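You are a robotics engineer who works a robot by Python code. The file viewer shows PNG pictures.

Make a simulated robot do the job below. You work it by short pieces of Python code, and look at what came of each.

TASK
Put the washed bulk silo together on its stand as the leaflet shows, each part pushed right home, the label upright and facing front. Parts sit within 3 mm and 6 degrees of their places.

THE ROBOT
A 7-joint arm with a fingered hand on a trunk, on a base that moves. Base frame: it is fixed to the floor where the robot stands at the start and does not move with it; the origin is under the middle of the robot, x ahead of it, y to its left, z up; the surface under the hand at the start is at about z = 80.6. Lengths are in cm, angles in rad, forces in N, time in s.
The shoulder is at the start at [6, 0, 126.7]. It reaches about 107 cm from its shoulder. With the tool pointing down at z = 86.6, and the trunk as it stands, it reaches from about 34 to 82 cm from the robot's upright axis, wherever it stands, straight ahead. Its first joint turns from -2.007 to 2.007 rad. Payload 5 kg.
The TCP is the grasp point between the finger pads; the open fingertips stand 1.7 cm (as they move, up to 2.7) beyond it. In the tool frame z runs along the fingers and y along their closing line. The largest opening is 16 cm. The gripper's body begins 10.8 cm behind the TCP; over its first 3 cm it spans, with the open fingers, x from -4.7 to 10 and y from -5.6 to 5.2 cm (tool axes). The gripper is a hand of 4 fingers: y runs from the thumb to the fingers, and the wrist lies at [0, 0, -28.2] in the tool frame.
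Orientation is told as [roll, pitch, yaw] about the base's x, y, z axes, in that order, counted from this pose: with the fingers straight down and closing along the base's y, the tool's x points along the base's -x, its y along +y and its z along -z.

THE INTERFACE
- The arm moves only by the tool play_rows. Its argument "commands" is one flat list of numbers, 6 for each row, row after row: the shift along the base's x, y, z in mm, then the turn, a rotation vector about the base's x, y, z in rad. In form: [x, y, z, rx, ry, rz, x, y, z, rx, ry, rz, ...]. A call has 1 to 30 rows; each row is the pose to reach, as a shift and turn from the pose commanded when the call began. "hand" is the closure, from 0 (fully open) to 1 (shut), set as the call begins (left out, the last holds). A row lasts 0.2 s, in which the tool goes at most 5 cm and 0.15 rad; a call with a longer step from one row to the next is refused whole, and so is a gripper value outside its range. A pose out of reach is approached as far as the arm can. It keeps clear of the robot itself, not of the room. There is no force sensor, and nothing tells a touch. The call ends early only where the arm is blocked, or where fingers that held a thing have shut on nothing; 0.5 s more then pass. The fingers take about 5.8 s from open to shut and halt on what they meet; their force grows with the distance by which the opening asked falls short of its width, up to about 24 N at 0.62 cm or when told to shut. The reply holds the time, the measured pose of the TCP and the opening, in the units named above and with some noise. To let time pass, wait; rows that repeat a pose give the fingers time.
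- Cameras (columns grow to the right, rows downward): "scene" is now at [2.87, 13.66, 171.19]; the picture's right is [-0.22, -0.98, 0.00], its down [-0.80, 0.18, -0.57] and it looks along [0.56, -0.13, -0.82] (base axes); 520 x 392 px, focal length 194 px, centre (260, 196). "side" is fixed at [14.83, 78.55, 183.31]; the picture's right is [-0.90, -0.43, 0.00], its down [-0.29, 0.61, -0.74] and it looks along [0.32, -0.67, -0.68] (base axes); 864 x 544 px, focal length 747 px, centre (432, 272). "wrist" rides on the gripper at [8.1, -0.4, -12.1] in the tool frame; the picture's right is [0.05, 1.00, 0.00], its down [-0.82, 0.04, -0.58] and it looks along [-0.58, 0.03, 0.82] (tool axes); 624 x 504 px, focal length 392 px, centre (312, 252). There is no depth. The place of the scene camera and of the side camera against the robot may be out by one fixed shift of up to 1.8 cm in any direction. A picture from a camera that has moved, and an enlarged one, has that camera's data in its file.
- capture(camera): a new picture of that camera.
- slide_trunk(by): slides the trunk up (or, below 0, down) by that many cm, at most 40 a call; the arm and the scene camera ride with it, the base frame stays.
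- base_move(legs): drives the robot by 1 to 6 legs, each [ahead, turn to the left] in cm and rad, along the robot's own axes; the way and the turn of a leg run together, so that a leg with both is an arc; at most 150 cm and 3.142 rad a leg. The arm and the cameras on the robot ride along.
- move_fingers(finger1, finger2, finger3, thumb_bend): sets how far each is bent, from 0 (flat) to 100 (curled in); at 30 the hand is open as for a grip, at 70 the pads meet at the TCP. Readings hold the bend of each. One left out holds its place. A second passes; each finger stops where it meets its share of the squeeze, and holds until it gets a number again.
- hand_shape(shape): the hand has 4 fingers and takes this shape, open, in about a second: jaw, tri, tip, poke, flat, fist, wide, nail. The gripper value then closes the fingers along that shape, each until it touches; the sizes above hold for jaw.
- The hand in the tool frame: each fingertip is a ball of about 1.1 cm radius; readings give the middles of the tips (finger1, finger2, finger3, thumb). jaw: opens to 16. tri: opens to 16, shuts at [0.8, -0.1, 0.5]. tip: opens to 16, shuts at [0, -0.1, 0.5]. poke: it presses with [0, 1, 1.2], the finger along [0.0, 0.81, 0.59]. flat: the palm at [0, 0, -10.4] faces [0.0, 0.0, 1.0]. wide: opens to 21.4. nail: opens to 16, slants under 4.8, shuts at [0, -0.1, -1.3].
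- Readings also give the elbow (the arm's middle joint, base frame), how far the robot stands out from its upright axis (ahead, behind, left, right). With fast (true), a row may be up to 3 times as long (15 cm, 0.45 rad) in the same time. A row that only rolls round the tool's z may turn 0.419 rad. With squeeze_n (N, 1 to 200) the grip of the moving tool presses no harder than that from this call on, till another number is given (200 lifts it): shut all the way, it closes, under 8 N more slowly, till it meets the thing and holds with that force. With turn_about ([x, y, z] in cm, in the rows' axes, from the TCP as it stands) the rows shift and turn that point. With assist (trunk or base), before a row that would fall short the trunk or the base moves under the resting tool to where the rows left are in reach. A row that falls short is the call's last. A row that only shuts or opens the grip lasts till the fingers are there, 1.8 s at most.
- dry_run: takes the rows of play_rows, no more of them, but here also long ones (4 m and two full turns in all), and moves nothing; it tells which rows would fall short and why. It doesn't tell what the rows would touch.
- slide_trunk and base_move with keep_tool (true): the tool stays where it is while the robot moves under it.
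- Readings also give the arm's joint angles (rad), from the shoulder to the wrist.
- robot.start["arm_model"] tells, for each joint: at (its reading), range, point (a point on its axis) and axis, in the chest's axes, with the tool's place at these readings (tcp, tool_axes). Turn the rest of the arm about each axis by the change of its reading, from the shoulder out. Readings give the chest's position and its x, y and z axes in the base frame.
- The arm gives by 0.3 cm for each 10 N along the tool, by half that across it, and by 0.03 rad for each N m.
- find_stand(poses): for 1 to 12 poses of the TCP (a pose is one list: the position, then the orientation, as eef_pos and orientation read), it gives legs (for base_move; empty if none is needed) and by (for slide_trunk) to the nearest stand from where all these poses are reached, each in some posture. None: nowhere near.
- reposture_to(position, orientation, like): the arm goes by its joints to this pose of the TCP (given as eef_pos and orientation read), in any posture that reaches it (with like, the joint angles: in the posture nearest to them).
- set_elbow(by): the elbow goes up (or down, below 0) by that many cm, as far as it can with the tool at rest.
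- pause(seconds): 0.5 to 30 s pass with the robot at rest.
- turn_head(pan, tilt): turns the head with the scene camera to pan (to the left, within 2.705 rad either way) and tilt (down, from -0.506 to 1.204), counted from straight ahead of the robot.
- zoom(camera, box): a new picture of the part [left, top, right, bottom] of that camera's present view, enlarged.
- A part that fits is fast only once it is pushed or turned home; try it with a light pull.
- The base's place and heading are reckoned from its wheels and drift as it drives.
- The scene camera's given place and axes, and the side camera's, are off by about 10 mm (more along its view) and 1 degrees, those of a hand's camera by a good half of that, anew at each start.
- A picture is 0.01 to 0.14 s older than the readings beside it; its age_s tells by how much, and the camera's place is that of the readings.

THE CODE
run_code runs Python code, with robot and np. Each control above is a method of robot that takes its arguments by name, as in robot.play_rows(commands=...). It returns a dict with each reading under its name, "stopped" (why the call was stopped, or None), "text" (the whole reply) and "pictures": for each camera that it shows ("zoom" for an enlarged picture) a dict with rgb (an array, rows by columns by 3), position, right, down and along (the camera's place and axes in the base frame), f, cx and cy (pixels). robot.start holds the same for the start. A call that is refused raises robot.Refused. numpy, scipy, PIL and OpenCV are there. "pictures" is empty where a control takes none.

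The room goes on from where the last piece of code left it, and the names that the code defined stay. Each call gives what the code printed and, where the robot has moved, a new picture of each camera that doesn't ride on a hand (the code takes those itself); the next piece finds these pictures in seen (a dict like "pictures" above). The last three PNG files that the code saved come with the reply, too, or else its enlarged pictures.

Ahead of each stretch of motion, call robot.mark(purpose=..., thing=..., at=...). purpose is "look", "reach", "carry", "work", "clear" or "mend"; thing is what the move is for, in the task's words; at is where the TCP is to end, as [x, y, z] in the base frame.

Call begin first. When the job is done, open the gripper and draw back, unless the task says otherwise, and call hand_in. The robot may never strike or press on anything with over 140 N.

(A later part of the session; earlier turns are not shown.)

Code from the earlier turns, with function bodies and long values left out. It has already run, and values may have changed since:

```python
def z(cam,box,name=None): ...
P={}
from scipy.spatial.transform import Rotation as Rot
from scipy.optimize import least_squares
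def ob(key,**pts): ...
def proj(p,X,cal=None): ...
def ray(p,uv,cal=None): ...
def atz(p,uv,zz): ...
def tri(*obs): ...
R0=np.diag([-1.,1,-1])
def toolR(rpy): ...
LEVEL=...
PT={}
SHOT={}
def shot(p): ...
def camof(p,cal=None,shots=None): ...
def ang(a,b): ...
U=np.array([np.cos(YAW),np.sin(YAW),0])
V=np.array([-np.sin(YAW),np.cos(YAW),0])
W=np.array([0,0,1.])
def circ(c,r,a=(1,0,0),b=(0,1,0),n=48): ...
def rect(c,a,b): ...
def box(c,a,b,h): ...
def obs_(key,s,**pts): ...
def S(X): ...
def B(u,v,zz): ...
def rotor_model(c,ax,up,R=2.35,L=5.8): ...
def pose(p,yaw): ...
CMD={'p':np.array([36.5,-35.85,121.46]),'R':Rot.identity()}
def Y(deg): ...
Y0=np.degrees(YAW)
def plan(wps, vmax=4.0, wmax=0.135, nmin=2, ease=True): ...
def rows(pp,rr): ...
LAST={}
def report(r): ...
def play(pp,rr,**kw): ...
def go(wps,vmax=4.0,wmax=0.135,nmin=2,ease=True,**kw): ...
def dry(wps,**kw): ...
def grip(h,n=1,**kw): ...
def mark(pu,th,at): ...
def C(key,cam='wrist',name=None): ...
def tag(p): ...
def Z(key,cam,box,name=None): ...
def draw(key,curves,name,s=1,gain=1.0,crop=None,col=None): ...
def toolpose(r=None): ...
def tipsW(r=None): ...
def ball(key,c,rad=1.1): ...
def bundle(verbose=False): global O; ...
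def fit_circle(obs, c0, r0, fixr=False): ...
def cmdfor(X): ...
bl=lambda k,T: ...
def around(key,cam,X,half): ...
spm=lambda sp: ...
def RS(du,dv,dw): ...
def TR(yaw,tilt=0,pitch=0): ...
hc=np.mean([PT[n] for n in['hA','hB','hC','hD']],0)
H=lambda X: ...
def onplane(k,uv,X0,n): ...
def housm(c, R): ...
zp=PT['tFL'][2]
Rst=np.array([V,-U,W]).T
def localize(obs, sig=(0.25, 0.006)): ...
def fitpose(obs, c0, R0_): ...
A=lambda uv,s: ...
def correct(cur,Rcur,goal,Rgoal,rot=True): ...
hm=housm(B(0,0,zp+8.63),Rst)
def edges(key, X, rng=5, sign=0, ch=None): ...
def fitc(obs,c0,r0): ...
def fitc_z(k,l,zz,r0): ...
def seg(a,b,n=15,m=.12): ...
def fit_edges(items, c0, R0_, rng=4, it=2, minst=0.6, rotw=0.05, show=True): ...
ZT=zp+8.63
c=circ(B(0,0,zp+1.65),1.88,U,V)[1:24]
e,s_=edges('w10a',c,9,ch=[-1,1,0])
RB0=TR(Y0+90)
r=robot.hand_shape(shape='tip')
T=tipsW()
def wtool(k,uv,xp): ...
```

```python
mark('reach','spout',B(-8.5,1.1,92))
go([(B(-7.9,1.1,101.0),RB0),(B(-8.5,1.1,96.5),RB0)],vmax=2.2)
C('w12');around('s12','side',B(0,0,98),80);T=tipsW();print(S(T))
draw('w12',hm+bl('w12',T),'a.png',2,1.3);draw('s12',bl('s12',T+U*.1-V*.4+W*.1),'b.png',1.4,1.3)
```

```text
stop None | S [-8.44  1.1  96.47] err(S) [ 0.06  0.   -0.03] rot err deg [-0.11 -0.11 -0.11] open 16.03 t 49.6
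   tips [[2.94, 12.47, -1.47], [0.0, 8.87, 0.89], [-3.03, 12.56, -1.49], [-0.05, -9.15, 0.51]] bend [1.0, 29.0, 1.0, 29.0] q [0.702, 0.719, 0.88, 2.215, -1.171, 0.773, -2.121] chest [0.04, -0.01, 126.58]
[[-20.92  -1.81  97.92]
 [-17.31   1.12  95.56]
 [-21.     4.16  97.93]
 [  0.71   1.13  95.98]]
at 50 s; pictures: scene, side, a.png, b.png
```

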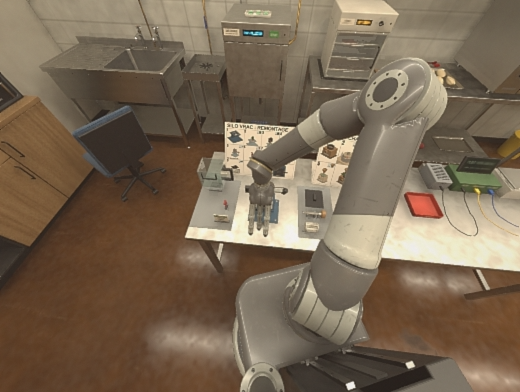

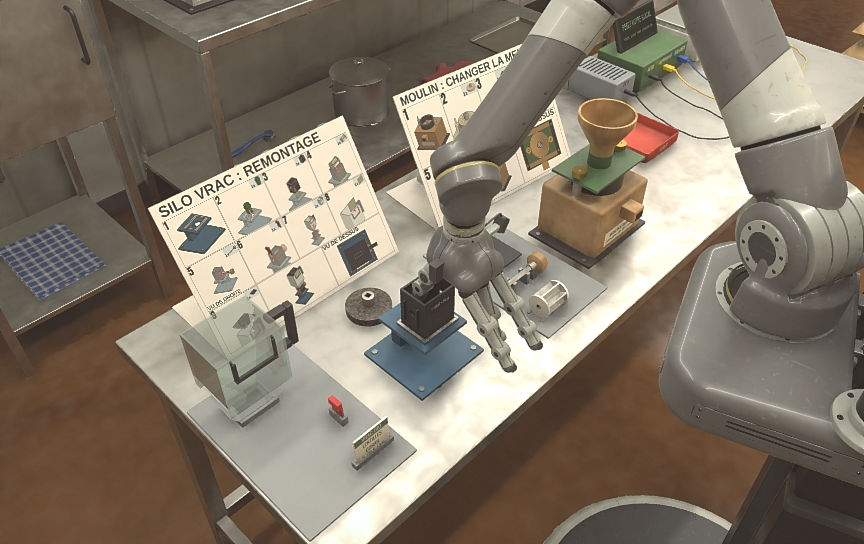

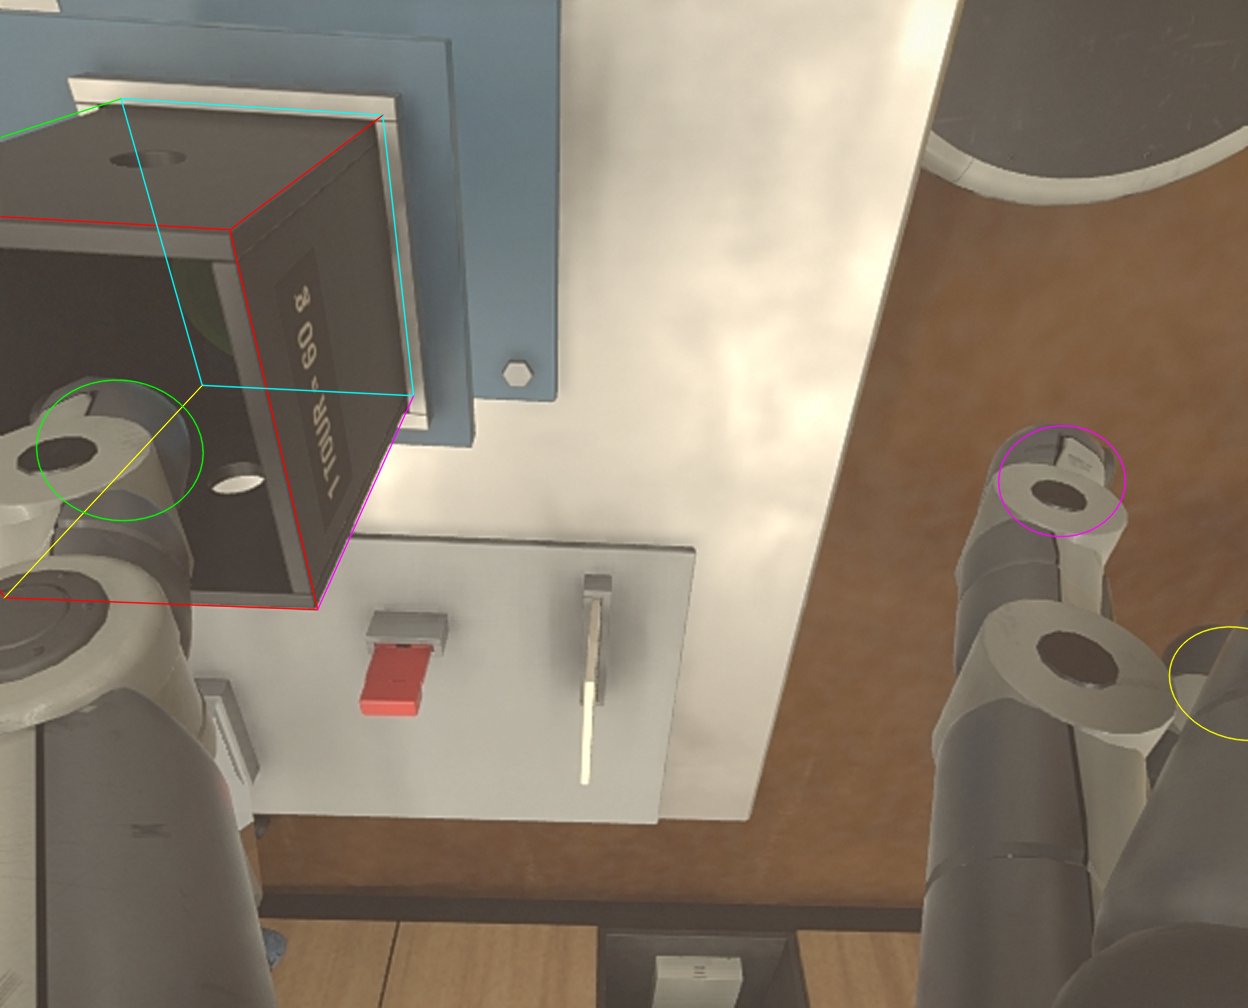

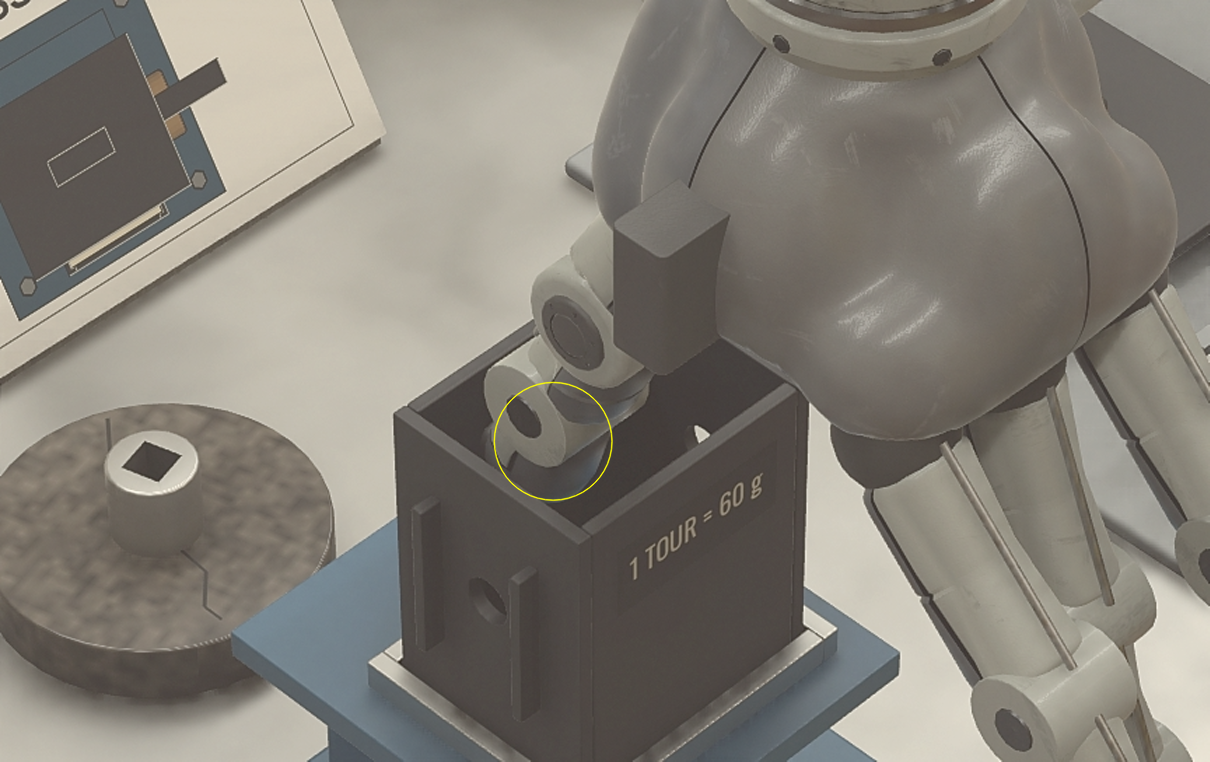

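```python
localize([('w12',B(3.5,-4.15,zp+.7),A((67,78),2)),('w12',B(-3.5,-4.15,zp+.7),A((396,98),2)),('w12',B(-2.9,-3.57,ZT),A((230,231),2)),('w12',B(-2.9,3.57,ZT),A((316,608),2)),('w12','bFL',A((517,374),2)),('w12','mLFR',A((695,551),2)),('w12',B(-3.5,4.15,zp+.7),A((427,429),2))])
p,R=toolpose()
dip=onplane('w12',A((57,454),2),p+R[:,0]*1.35,R[:,0])-R[:,0]*1.35;kn=onplane('w12',A((20,616),2),p+R[:,0]*1.6,R[:,0])-R[:,0]*1.6
print(S(dip),S(kn),S(T[3]))
print(S(onplane('s12',A((521,417),1.4),p-R[:,0]*1.35,R[:,0])),S(onplane('s12',A((571,333),1.4),p-R[:,0]*1.6,R[:,0])))
print('ledge edge',H(atz('w6a',A((600,613),2),hc[2]-6.2)),H(atz('w6a',A((600,598),2),hc[2]-7.0)))
for t in (14,18):
    D=TR(Y0+90,t)*RB0.inv();print(t,S(T[3]+D.apply(dip-T[3])),S(T[3]+D.apply(kn-T[3])))
```

```text
loc [ 0.08  0.07 -0.22] [0.09 0.08 0.21] max px 1.2041635656273115
[ 0.17  1.09 98.27] [ -1.61   1.1  102.02] [ 0.71  1.13 95.98]
[ 0.04  2.44 98.5 ] [ -1.8    2.7  102.35]
ledge edge [ 2.39 -0.   -6.2 ] [ 2.54  0.02 -7.  ]
14 [ 0.74  1.09 98.34] [ -0.08   1.1  102.4 ]
18 [ 0.9   1.09 98.33] [  0.37   1.1  102.44]
at 50 s; pictures: none, as the robot has not moved
```

```python
R14=TR(Y0+90,14)
def tcp_for(X,R,m): return np.asarray(X)-R.as_matrix()@R0@np.array(m,float)
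th=(0,-9.15,0.5)
mark('work','spout',tcp_for(B(0.75,0.95,91.2),R14,th))
go([(tcp_for(B(0.68,1.05,95.2),TR(Y0+90,7),th),TR(Y0+90,7)),(tcp_for(B(0.75,0.95,94.0),R14,th),R14),(tcp_for(B(0.75,0.95,92.0),R14,th),R14)],vmax=1.0,wmax=0.07)
for zz in (91.5,91.1):
    go([(tcp_for(B(0.75,0.95,zz),R14,th),R14)],vmax=0.3,ease=False);print(S(tipsW()[3]))
    if np.array(LAST['eef_pos'])[2]-CMD['p'][2]>0.3:break
around('s12','side',B(0,0,98),80);draw('s12',[],'b.png',1.4,1.3)
```

```text
stop None | S [-7.95  1.06 94.53] err(S) [ 0.06  0.11 -0.17] rot err deg [ 0.06  0.04 -0.11] open 16.03 t 51.5
   tips [[2.94, 12.47, -1.47], [0.0, 8.87, 0.89], [-3.03, 12.56, -1.49], [-0.05, -9.15, 0.51]] bend [1.0, 29.0, 1.0, 29.0] q [0.709, 0.906, 0.878, 1.997, -1.038, 1.052, -2.473] chest [-0.05, 0.03, 126.83]
stop None | S [-7.92  1.02 94.14] err(S) [ 0.09  0.07 -0.06] rot err deg [ 0.17 -0.31  0.06] open 16.03 t 52.4
   tips [[2.94, 12.47, -1.47], [0.0, 8.87, 0.89], [-3.03, 12.56, -1.49], [-0.05, -9.15, 0.51]] bend [1.0, 29.0, 1.0, 29.0] q [0.705, 0.911, 0.871, 2.0, -1.045, 1.038, -2.461] chest [-0.06, 0.02, 126.84]
[ 0.85  1.08 91.48]
stop None | S [-7.89  0.97 94.01] err(S) [0.12 0.02 0.21] rot err deg [ 0.11 -1.05 -0.11] open 15.94 t 53.2
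   tips [[2.94, 12.47, -1.47], [0.0, 8.87, 0.89], [-3.03, 12.56, -1.49], [-0.06, -9.34, 0.4]] bend [1.0, 29.0, 1.0, 30.0] q [0.702, 0.909, 0.866, 2.007, -1.052, 1.019, -2.442] chest [-0.09, 0.13, 126.73]
[ 1.12  1.02 91.53]
at 53 s; pictures: scene, side, b.png
```

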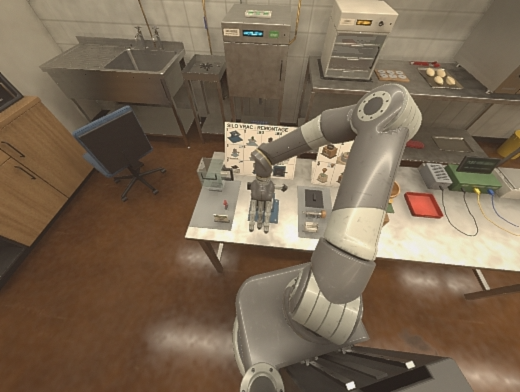

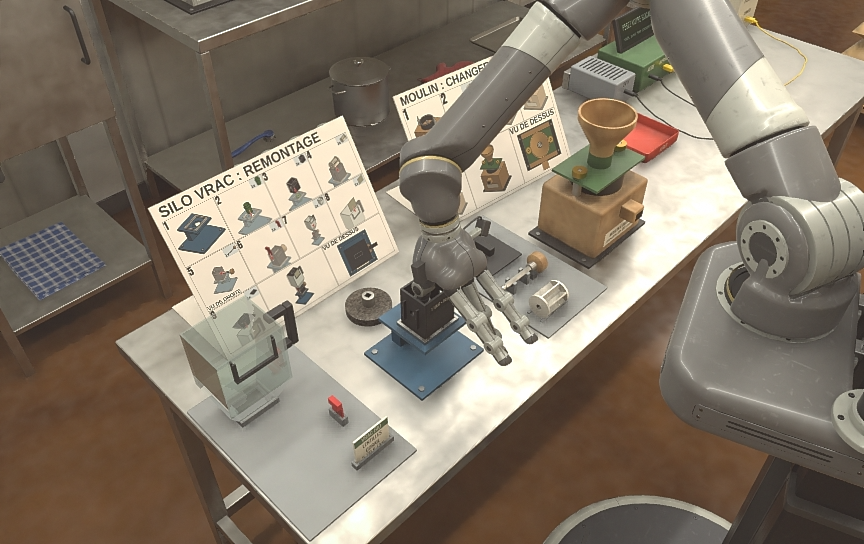

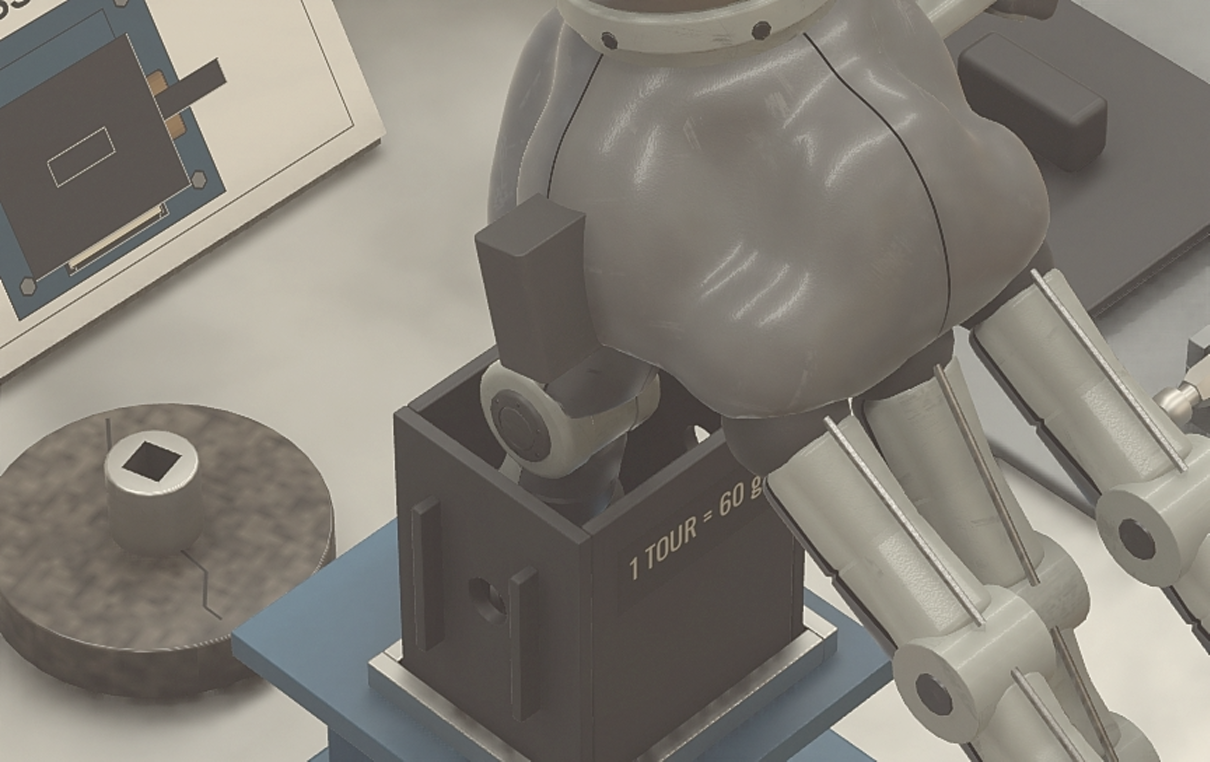

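```python
go([(tcp_for(B(0.75,0.95,90.75),R14,th),R14)],vmax=0.3,ease=False);print(S(tipsW()[3]))
q=tcp_for(B(0.6,0.8,100.3),R14,th);mark('clear','spout',q)
go([(q,R14)],vmax=2.5)
C('w13');Z('w13a','wrist',[120,0,370,240]);draw('w13a',hm+[circ(B(0,0,zp+1.65),1.9,U,V)],'a.png',2,2.0)
```

```text
stop None | S [-7.96  0.87 93.79] err(S) [ 0.04 -0.08  0.34] rot err deg [-0.   -1.85 -0.23] open 15.96 t 53.8
   tips [[2.94, 12.47, -1.47], [0.0, 8.87, 0.89], [-3.03, 12.56, -1.49], [-0.06, -9.22, 0.37]] bend [1.0, 29.0, 1.0, 30.0] q [0.7, 0.904, 0.862, 2.016, -1.059, 1.0, -2.423] chest [-0.09, 0.13, 126.78]
[ 0.97  0.9  91.49]
stop None | S [ -8.16   0.83 102.94] err(S) [-0.    0.03 -0.06] rot err deg [ 0.11 -0.13 -0.05] open 16.0 t 55.5
   tips [[2.94, 12.47, -1.47], [0.0, 8.87, 0.89], [-3.03, 12.56, -1.49], [0.05, -9.26, 0.34]] bend [1.0, 29.0, 1.0, 30.0] q [0.799, 0.75, 1.004, 2.009, -0.932, 1.192, -2.599] chest [-0.03, 0.01, 126.67]
at 56 s; pictures: scene, side, a.png
```

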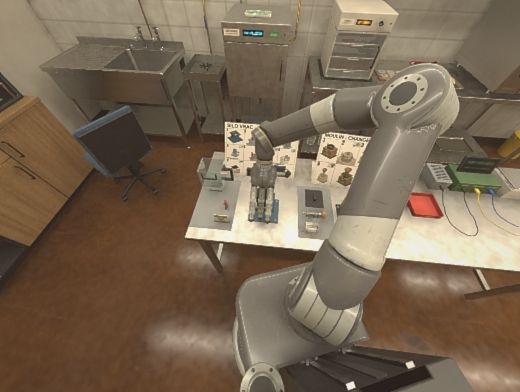

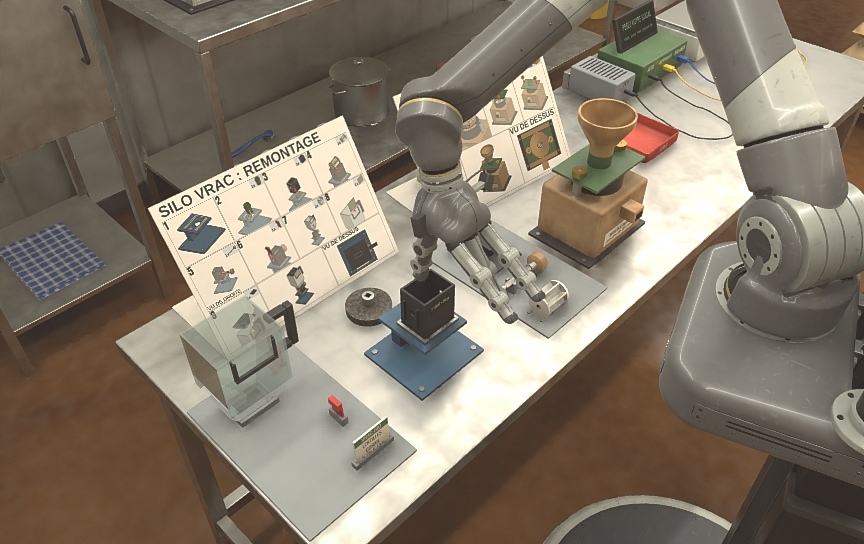

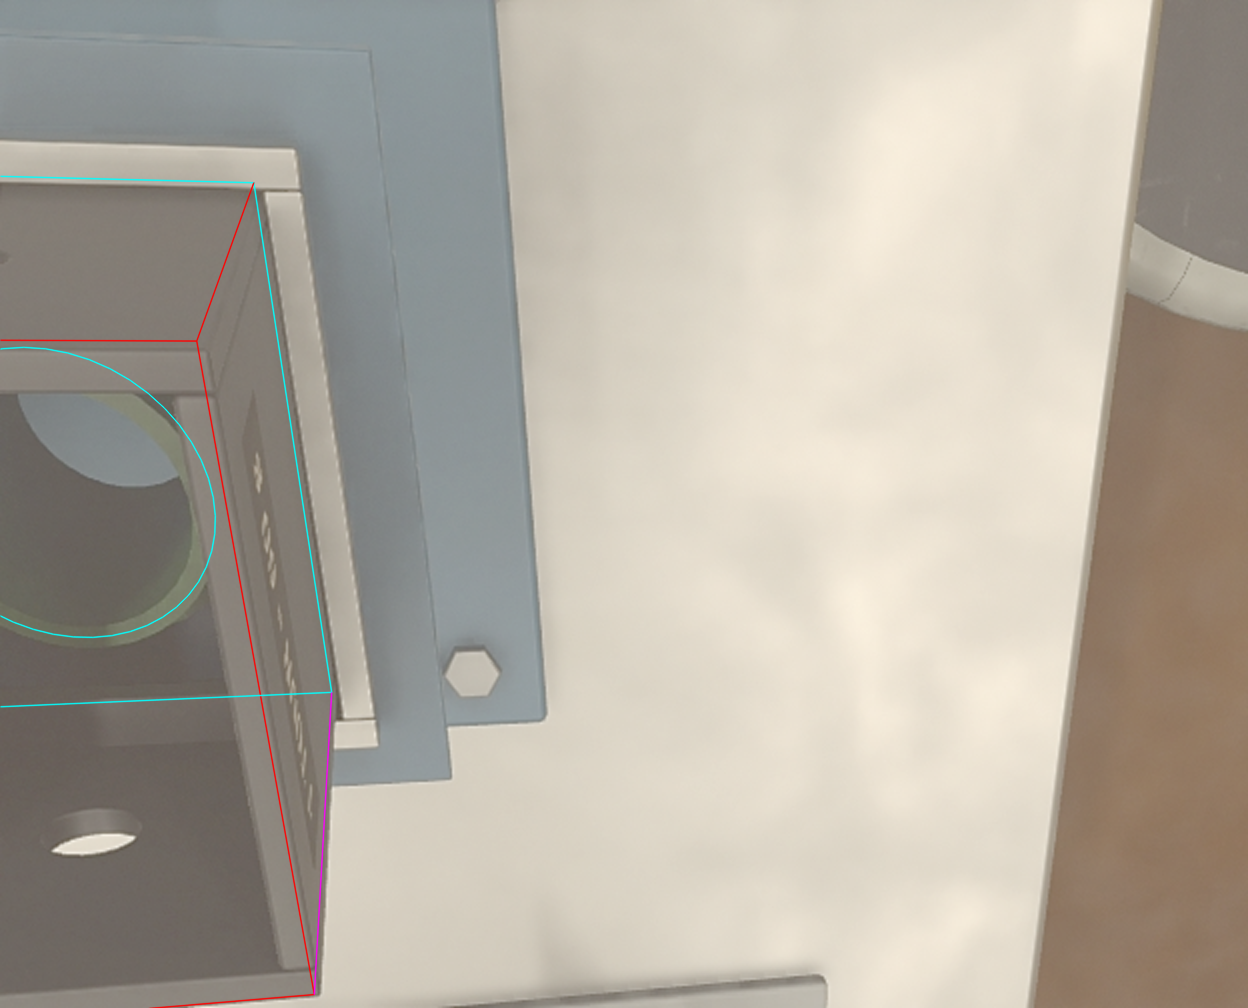

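```python
Z('w13a','wrist',[0,10,298,250]);draw('w13a',[],'a.png',2,2.0)
np.set_printoptions(precision=3)
def loc_edges(items,rng=6,sig=(.25,.006),minst=0.6):
    s=P[items[0][0]]['shot'];SHOT.setdefault(s,np.zeros(6))
    for it in range(3):
        data=[]
        for k,X in items:
            e,st=edges(k,X,rng if it==0 else 2.5);uv=proj(k,X);t=np.gradient(uv,axis=0);t/=np.linalg.norm(t,axis=1)[:,None]
            H_,W_=P[k]['rgb'].shape[:2];ok=(st>minst)&(uv[:,0]>3)&(uv[:,0]<W_-3)&(uv[:,1]>3)&(uv[:,1]<H_-3)
            data.append((k,X[ok],e[ok],np.c_[-t[:,1],t[:,0]][ok]))
        def f(x):
            SHOT[s]=x;return np.r_[np.concatenate([((proj(k,X)-e)*n).sum(1) for k,X,e,n in data]),x[:3]/sig[0]*.5,x[3:]/sig[1]*.5]
        so=least_squares(f,SHOT[s].copy(),loss='cauchy',f_scale=0.8,x_scale=[1,1,1,.03,.03,.03]);SHOT[s]=so.x
    print('loc',so.x[:3],np.degrees(so.x[3:]),'n',len(so.fun),'med',np.median(np.abs(so.fun)))
```

```text
at 56 s; pictures: a.png
```

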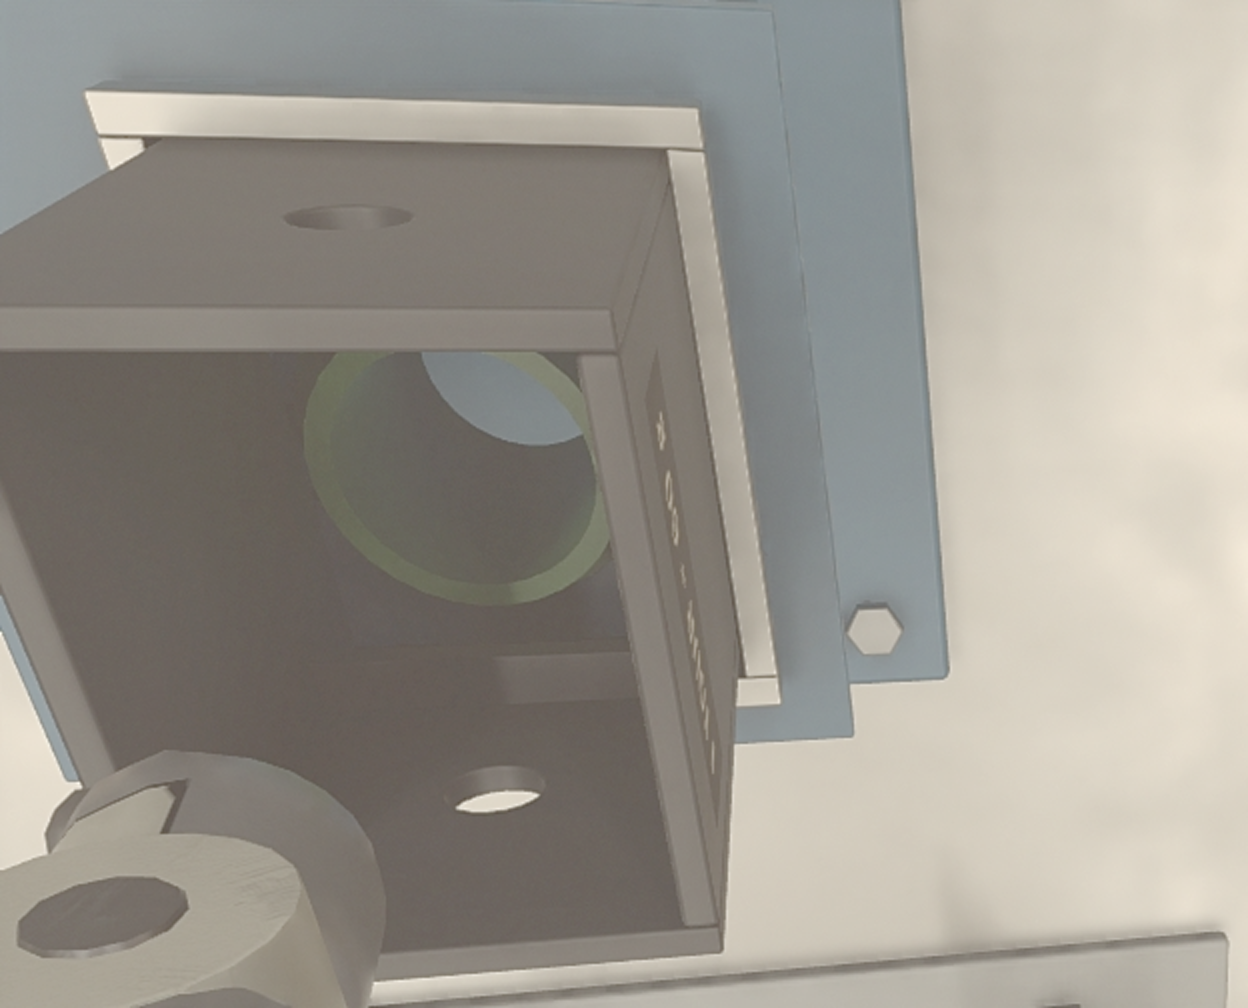

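```python
localize([('w13a',B(3.5,-4.15,zp+.7),A((84,91),2)),('w13a',B(-3.5,-4.15,zp+.7),A((699,107),2)),('w13a',B(-2.9,-3.57,ZT),A((612,309),2)),('w13a',B(-2.9,3.57,ZT),A((723,952),2)),('w13a','bFL',A((874,632),2)),('w13a',B(-3.5,4.15,zp+.7),A((781,704),2)),('w13a','tFL',A((854,737),2))])
e,s_=edges('w13a',circ(B(0,0,zp+1.7),1.9,U,V)[np.r_[0:20]],8,ch=[-1,1,0]);print('after',fitc_z('w13a',e,zp+1.7,1.9))
e,s_=edges('w13a',circ(B(0,0,zp+1.7),1.59,U,V)[np.r_[4:32]],4);print('after in',fitc_z('w13a',e,zp+1.7,1.59))
localize([('w11',B(3.5,-4.15,zp+.7),A((374,66),2)),('w11',B(-3.5,-4.15,zp+.7),A((622,81),2)),('w11',B(-2.9,-3.57,ZT),A((597,167),2)),('w11',B(2.9,-3.57,ZT),A((310,151),2)),('w11',B(-2.9,3.57,ZT),A((586,460),2)),('w11',B(2.9,3.57,ZT),A((358,450),2)),('w11','stone',A((62,140),2))])
e,s_=edges('w11',circ(B(0,0,zp+1.7),1.9,U,V)[np.r_[0:28]],3,ch=[-1,1,0]);print('before',fitc_z('w11',e,zp+1.7,1.9))
draw('w13a',hm+[circ(B(0,0,zp+1.7),1.9,U,V)],'a.png',2,2.0,crop=[0,0,450,500])
np.set_printoptions(precision=2)
```

```text
loc [ 0.011 -0.021 -0.245] [-0.093 -0.011 -0.053] max px 1.6267815181274161
after (array([ 0.072,  0.088, 90.538]), np.float64(1.9066546851592006), np.float64(0.004279648188456497))
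after in (array([ 0.078,  0.088, 90.538]), np.float64(1.5949925633609372), np.float64(0.003654682679018584))
loc [-0.06  -0.03  -0.178] [-0.032  0.209  0.042] max px 0.7838490638271196
before (array([ 0.029,  0.083, 90.538]), np.float64(1.9213088993498504), np.float64(0.009235444494214984))
at 56 s; pictures: a.png
```

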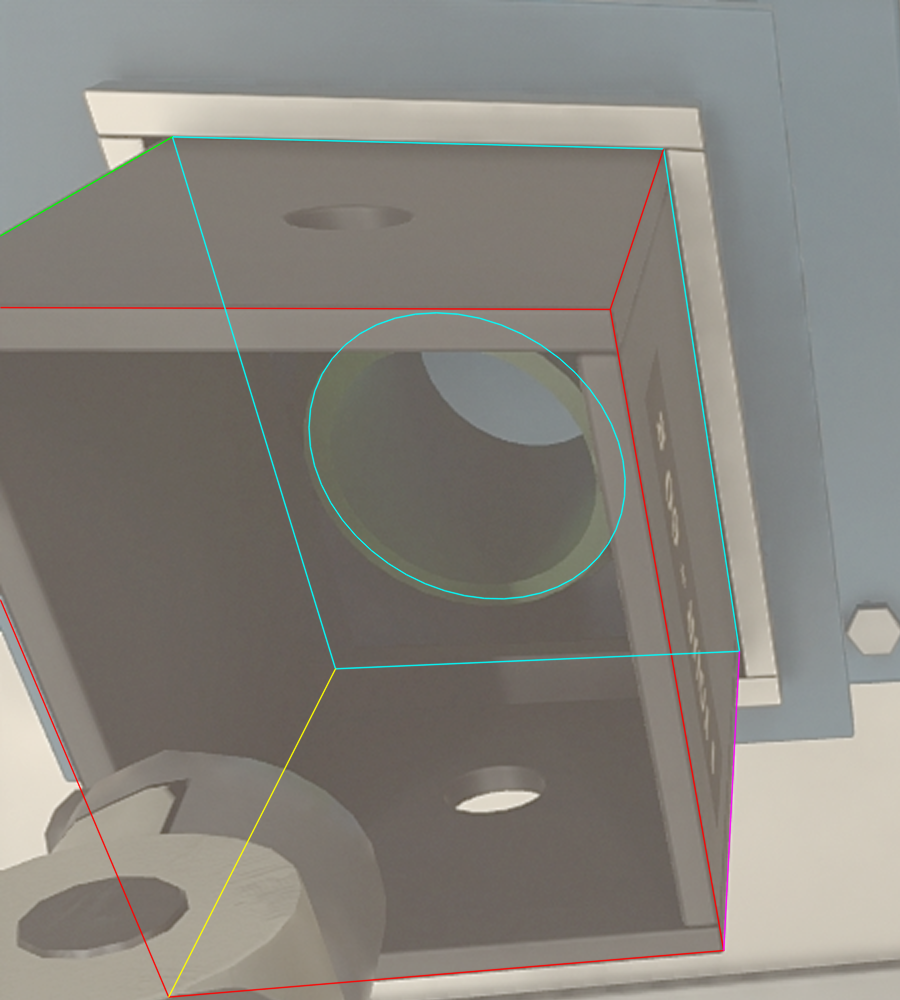

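```python
obs_('w8',2,stone=(89,212),bFR=(773,23),tBR=(328,86),fBR=(473,147),fFR=(758,163),labL=(756,775),labR=(779,680))
obs_('w12',2,fBR=(67,78),fFR=(396,98),gFR=(230,231),gFL=(316,608),bFL=(517,374),mLFR=(695,551),fFL=(427,429))
obs_('w13a',2,fBR=(84,91),fFR=(699,107),gFR=(612,309),gFL=(723,952),bFL=(874,632),fFL=(781,704),tFL=(854,737))
obs_('w11',2,fBR=(374,66),fFR=(622,81),gFR=(597,167),gBR=(310,151),gFL=(586,460),gBL=(358,450),stone=(62,140))
around('s13','side',B(0,0,93),72);draw('s13',[],'a.png',1.5,1.7)
obs_('s10',1.5,gBL=(397,259),gFL=(620,414))
LEVEL.append(['gFL','gFR','gBL','gBR'])
bundle()
for n in ['gFL','gFR','gBL','gBR','fFL','fFR','fBL','fBR','suLF','suLB','suRF','suRB']:print(n,S(PT[n]))
dry([(B(-8,-10,102),TR(Y0+90,7)),(B(-8,-24.2,95),RB0),(B(-8,-24.2,86),RB0)])
dry([(B(-8,-10,102),TR(Y0+90,7)),(B(1,-31.5,95),TR(Y0+90,0,12)),(B(1,-31.5,83.6),None)])
print(TR(Y0+90,0,12).apply(W)@np.array([U,V,W]).T)
```

```text
rms 0.7727019290579893 O [55.43 -1.01  0.  ] plate z 88.8613276289727 mat z 80.5246549275284 yaw -18.876337489154945 -18.857423592457167
side [-1.32  0.56  0.31] [-0.   -0.11 -0.06]
scene [-0.64 -0.55  0.21] [ 0.36  0.75 -0.  ]
wrist [ 0.15 -0.09 -0.01] [-0.55  0.62 -0.17]
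  s15 [ 0.   -0.    0.01] [ 0.01  0.   -0.  ]
  w0 [ 0.05  0.03 -0.  ] [-0.    0.09  0.06]
  w15 [-0.04  0.07  0.04] [-0.08 -0.02 -0.04]
  w17 [ 0.03 -0.04 -0.01] [-0.06  0.01  0.04]
  w2 [ 0.04 -0.    0.  ] [0.04 0.03 0.05]
  w20 [ 0.   -0.06  0.06] [ 0.01 -0.01 -0.01]
  w23 [-0.03 -0.02 -0.06] [ 0.11 -0.08 -0.05]
  w30 [0.   0.   0.01] [-0.01  0.04  0.01]
  w32 [ 0.05  0.04 -0.03] [-0.01  0.07  0.03]
  w37 [-0.01  0.   -0.04] [-0.05 -0.02 -0.09]
  w4 [-0.09 -0.03  0.03] [ 0.02 -0.07 -0.01]
  res s_stand fFL [-2.84  0.51]
  res c_stand fFR [-2.74 -1.17]
  res c_left hCb [2.9 0.8]
  res c_hand f3_0 [0.06 2.78]
  res c_hand f1_0 [1.31 2.28]
gFL [-2.9   3.54 97.51]
gFR [-2.92 -3.57 97.5 ]
gBL [ 2.88  3.56 97.5 ]
Traceback (most recent call last):
  File "code49", line 10, in <module>
    for n in ['gFL','gFR','gBL','gBR','fFL','fFR','fBL','fBR','suLF','suLB','suRF','suRB']:print(n,S(PT[n]))
                                                                                                     ~~^^^
KeyError: 'gBR'
at 56 s; pictures: a.png
```

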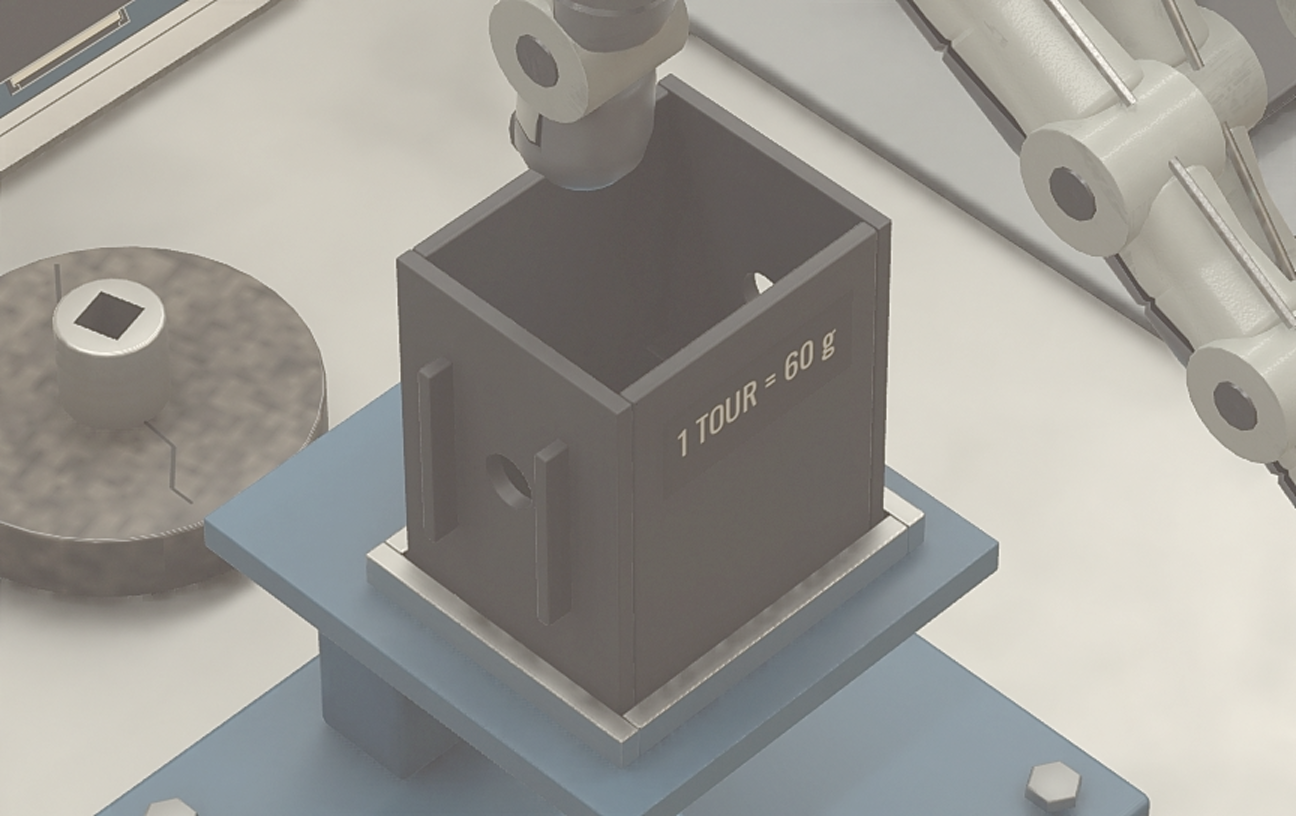

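```python
zp=PT['tFL'][2];ZT=97.5
hm=housm(B(0,0,ZT),Rst)
for n in ['fFL','fFR','fBL','fBR','suLF','suLB','suRF','suRB']:print(n,S(PT[n]))
dry([(B(-8,-10,102),TR(Y0+90,7)),(B(-8,-24.2,95),RB0),(B(-8,-24.2,86),RB0)])
dry([(B(-8,-10,102),TR(Y0+90,7)),(B(1,-31.5,95),TR(Y0+90,0,12)),(B(1,-31.5,83.6),None)])
print(TR(Y0+90,0,12).apply(W)@np.array([U,V,W]).T)
AM=robot.start['arm_model']
def fk(q,allp=False):
    Tm=np.eye(4);pts=[]
    for i in range(7):
        a=np.array(AM['axis'][i]);a=a/np.linalg.norm(a);pt=np.array(AM['point'][i]);Rj=Rot.from_rotvec(a*(q[i]-AM['at'][i])).as_matrix()
        pts.append(Tm[:3,:3]@pt+Tm[:3,3]);M=np.eye(4);M[:3,:3]=Rj;M[:3,3]=pt-Rj@pt;Tm=Tm@M
    ch=np.array([0,0,126.68])
    if allp:return np.array(pts)+ch
    return Tm[:3,:3]@np.array(AM['tcp'])+Tm[:3,3]+ch,Tm[:3,:3]@np.array(AM['tool_axes']).T
def ik(p,R,q0,j3):
    Rg=R.as_matrix()@R0
    def f(q):
        pp,RR=fk(q);return np.r_[pp-p,30*Rot.from_matrix(RR@Rg.T).as_rotvec(),10*(q[2]-j3)]
    s=least_squares(f,q0);return s.x,s.cost
q0=np.array(LAST['joint angles']);print(fk(q0)[0],LAST['eef_pos'])
for nm,p_,R_ in [('rotor',B(-8,-24.2,86),RB0),('knob',B(1,-31.5,83.6),TR(Y0+90,0,12)),('pre',B(0,-16,94),TR(Y0+90,0,12)),('in',B(0,-6,94),TR(Y0+90,0,12))]:
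    for j3 in (0.3,0.6,0.9,1.2):
        q,c=ik(p_,R_,q0,j3);print(nm,q,round(c,3),fk(q,True)[3])
```

```text
fFL [-3.48  4.13 89.59]
fFR [-3.44 -4.15 89.58]
fBL [ 3.44  4.13 89.6 ]
fBR [ 3.49 -4.12 89.59]
suLF [ -0.88 -22.94  83.44]
suLB [  0.96 -22.95  83.43]
suRF [ -0.9  -26.95  83.46]
suRB [  0.95 -26.95  83.46]
12 every row is in reach
fingertips at the last pose, as now bent (base frame): [[27.3, -20.1, 87.5], [31.8, -18.5, 85.1], [29.2, -14.4, 87.5], [48.9, -24.3, 85.6]]
15 every row is in reach
fingertips at the last pose, as now bent (base frame): [[33.6, -29.6, 85.7], [37.8, -28.5, 82.7], [35.5, -24.0, 84.4], [55.0, -34.2, 83.2]]
[0.   0.21 0.98]
[ 48.01   2.38 102.96] [47.98, 2.36, 102.94]
rotor [ 0.84  0.78  0.3   2.21 -0.98  0.31 -2.63] 0.0 [ 26.84 -21.58 151.42]
rotor [ 1.12  0.88  0.6   2.21 -1.43  0.55 -2.41] 0.0 [ 21.93 -27.82 148.69]
rotor [ 1.39  1.1   0.9   2.21 -1.76  0.9  -2.42] 0.0 [ 15.44 -34.38 142.21]
rotor [ 1.63  1.51  1.2   2.21 -2.17  1.47 -2.64] 0.0 [  7.31 -38.84 127.73]
knob [ 0.8   0.94  0.3   1.91 -1.24  0.58 -2.57] 0.0 [ 30.14 -23.34 146.29]
knob [ 1.05  1.05  0.6   1.91 -1.59  0.84 -2.51] 0.0 [ 25.3  -29.43 143.22]
knob [ 1.29  1.25  0.9   1.91 -1.92  1.18 -2.58] 0.0 [ 19.48 -35.05 136.73]
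knob [ 1.48  1.58  1.2   1.91 -2.35  1.64 -2.81] 0.0 [ 13.28 -38.15 125.04]
pre [ 0.48  0.67  0.3   2.04 -0.92  0.7  -2.59] 0.0 [ 30.49 -11.54 154.59]
pre [ 0.73  0.75  0.6   2.04 -1.23  0.86 -2.45] 0.0 [ 28.88 -17.65 152.7 ]
pre [ 0.97  0.91  0.9   2.04 -1.54  1.12 -2.39] 0.0 [ 26.78 -24.7  148.37]
pre [ 1.16  1.21  1.2   2.04 -1.93  1.52 -2.45] 0.0 [ 24.04 -32.13 139.09]
in [ 0.28  0.7   0.3   1.97 -0.87  0.78 -2.48] 0.0 [ 33.14  -6.44 153.78]
in [ 0.52  0.78  0.6   1.97 -1.18  0.93 -2.34] 0.0 [ 32.79 -12.76 151.82]
in [ 0.75  0.94  0.9   1.97 -1.5   1.17 -2.27] 0.0 [ 32.16 -19.93 147.42]
in [ 0.93  1.23  1.2   1.97 -1.9   1.56 -2.32] 0.0 [ 31.05 -27.33 138.38]
at 56 s; pictures: scene, side
```

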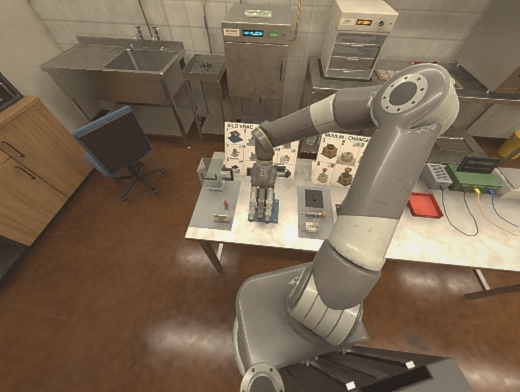

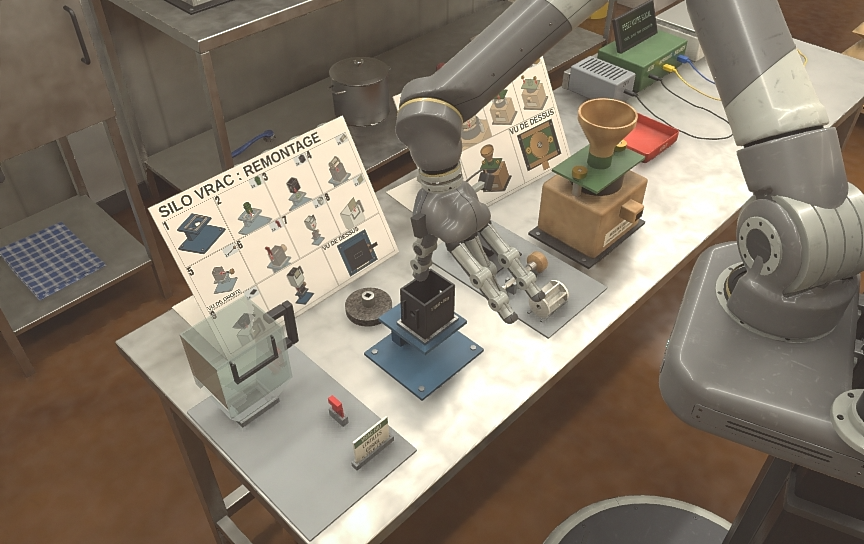

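```python
e1,_=tri(('s_rot',(432,339)),('w0a',(487,273)));e2,_=tri(('s_rot',(532,258)),('w0a',(350,209)))
vm=S((e1+e2)/2);print(vm)
mark('reach','rotor',B(vm[0],vm[1],85.8))
go([(B(-8,-9,102),TR(Y0+90,7)),(B(vm[0],vm[1]+2,94),RB0),(B(vm[0],vm[1],88.8),RB0)],vmax=1.6,hand=0.9)
C('w14');around('s14','side',B(vm[0],vm[1],85),72);T=tipsW()
rc=B(vm[0],vm[1],83.1)
draw('w14',rotor_model(rc,V,W,2.4,6.0)+[PT[n] for n in ['suLF','suLB','suRF','suRB','mRFL']],'a.png',2,1.0);draw('s14',rotor_model(rc,V,W,2.4,6.0),'b.png',1.5,1.0)
```

```text
[ -8.07 -24.46  85.5 ]
stop None | S [ -7.92 -24.54  88.76] err(S) [ 0.14 -0.08 -0.04] rot err deg [0.06 0.   0.  ] open 1.68 t 60.4
   tips [[2.94, 12.47, -1.47], [-0.04, 1.8, 0.61], [-2.96, 12.37, -1.3], [0.03, -2.12, 0.4]] bend [2.0, 66.0, 2.0, 66.0] q [1.166, 0.822, 0.653, 2.232, -1.333, 0.581, -2.506] chest [-0.02, 0.0, 126.7]
at 60 s; pictures: scene, side, a.png, b.png
```

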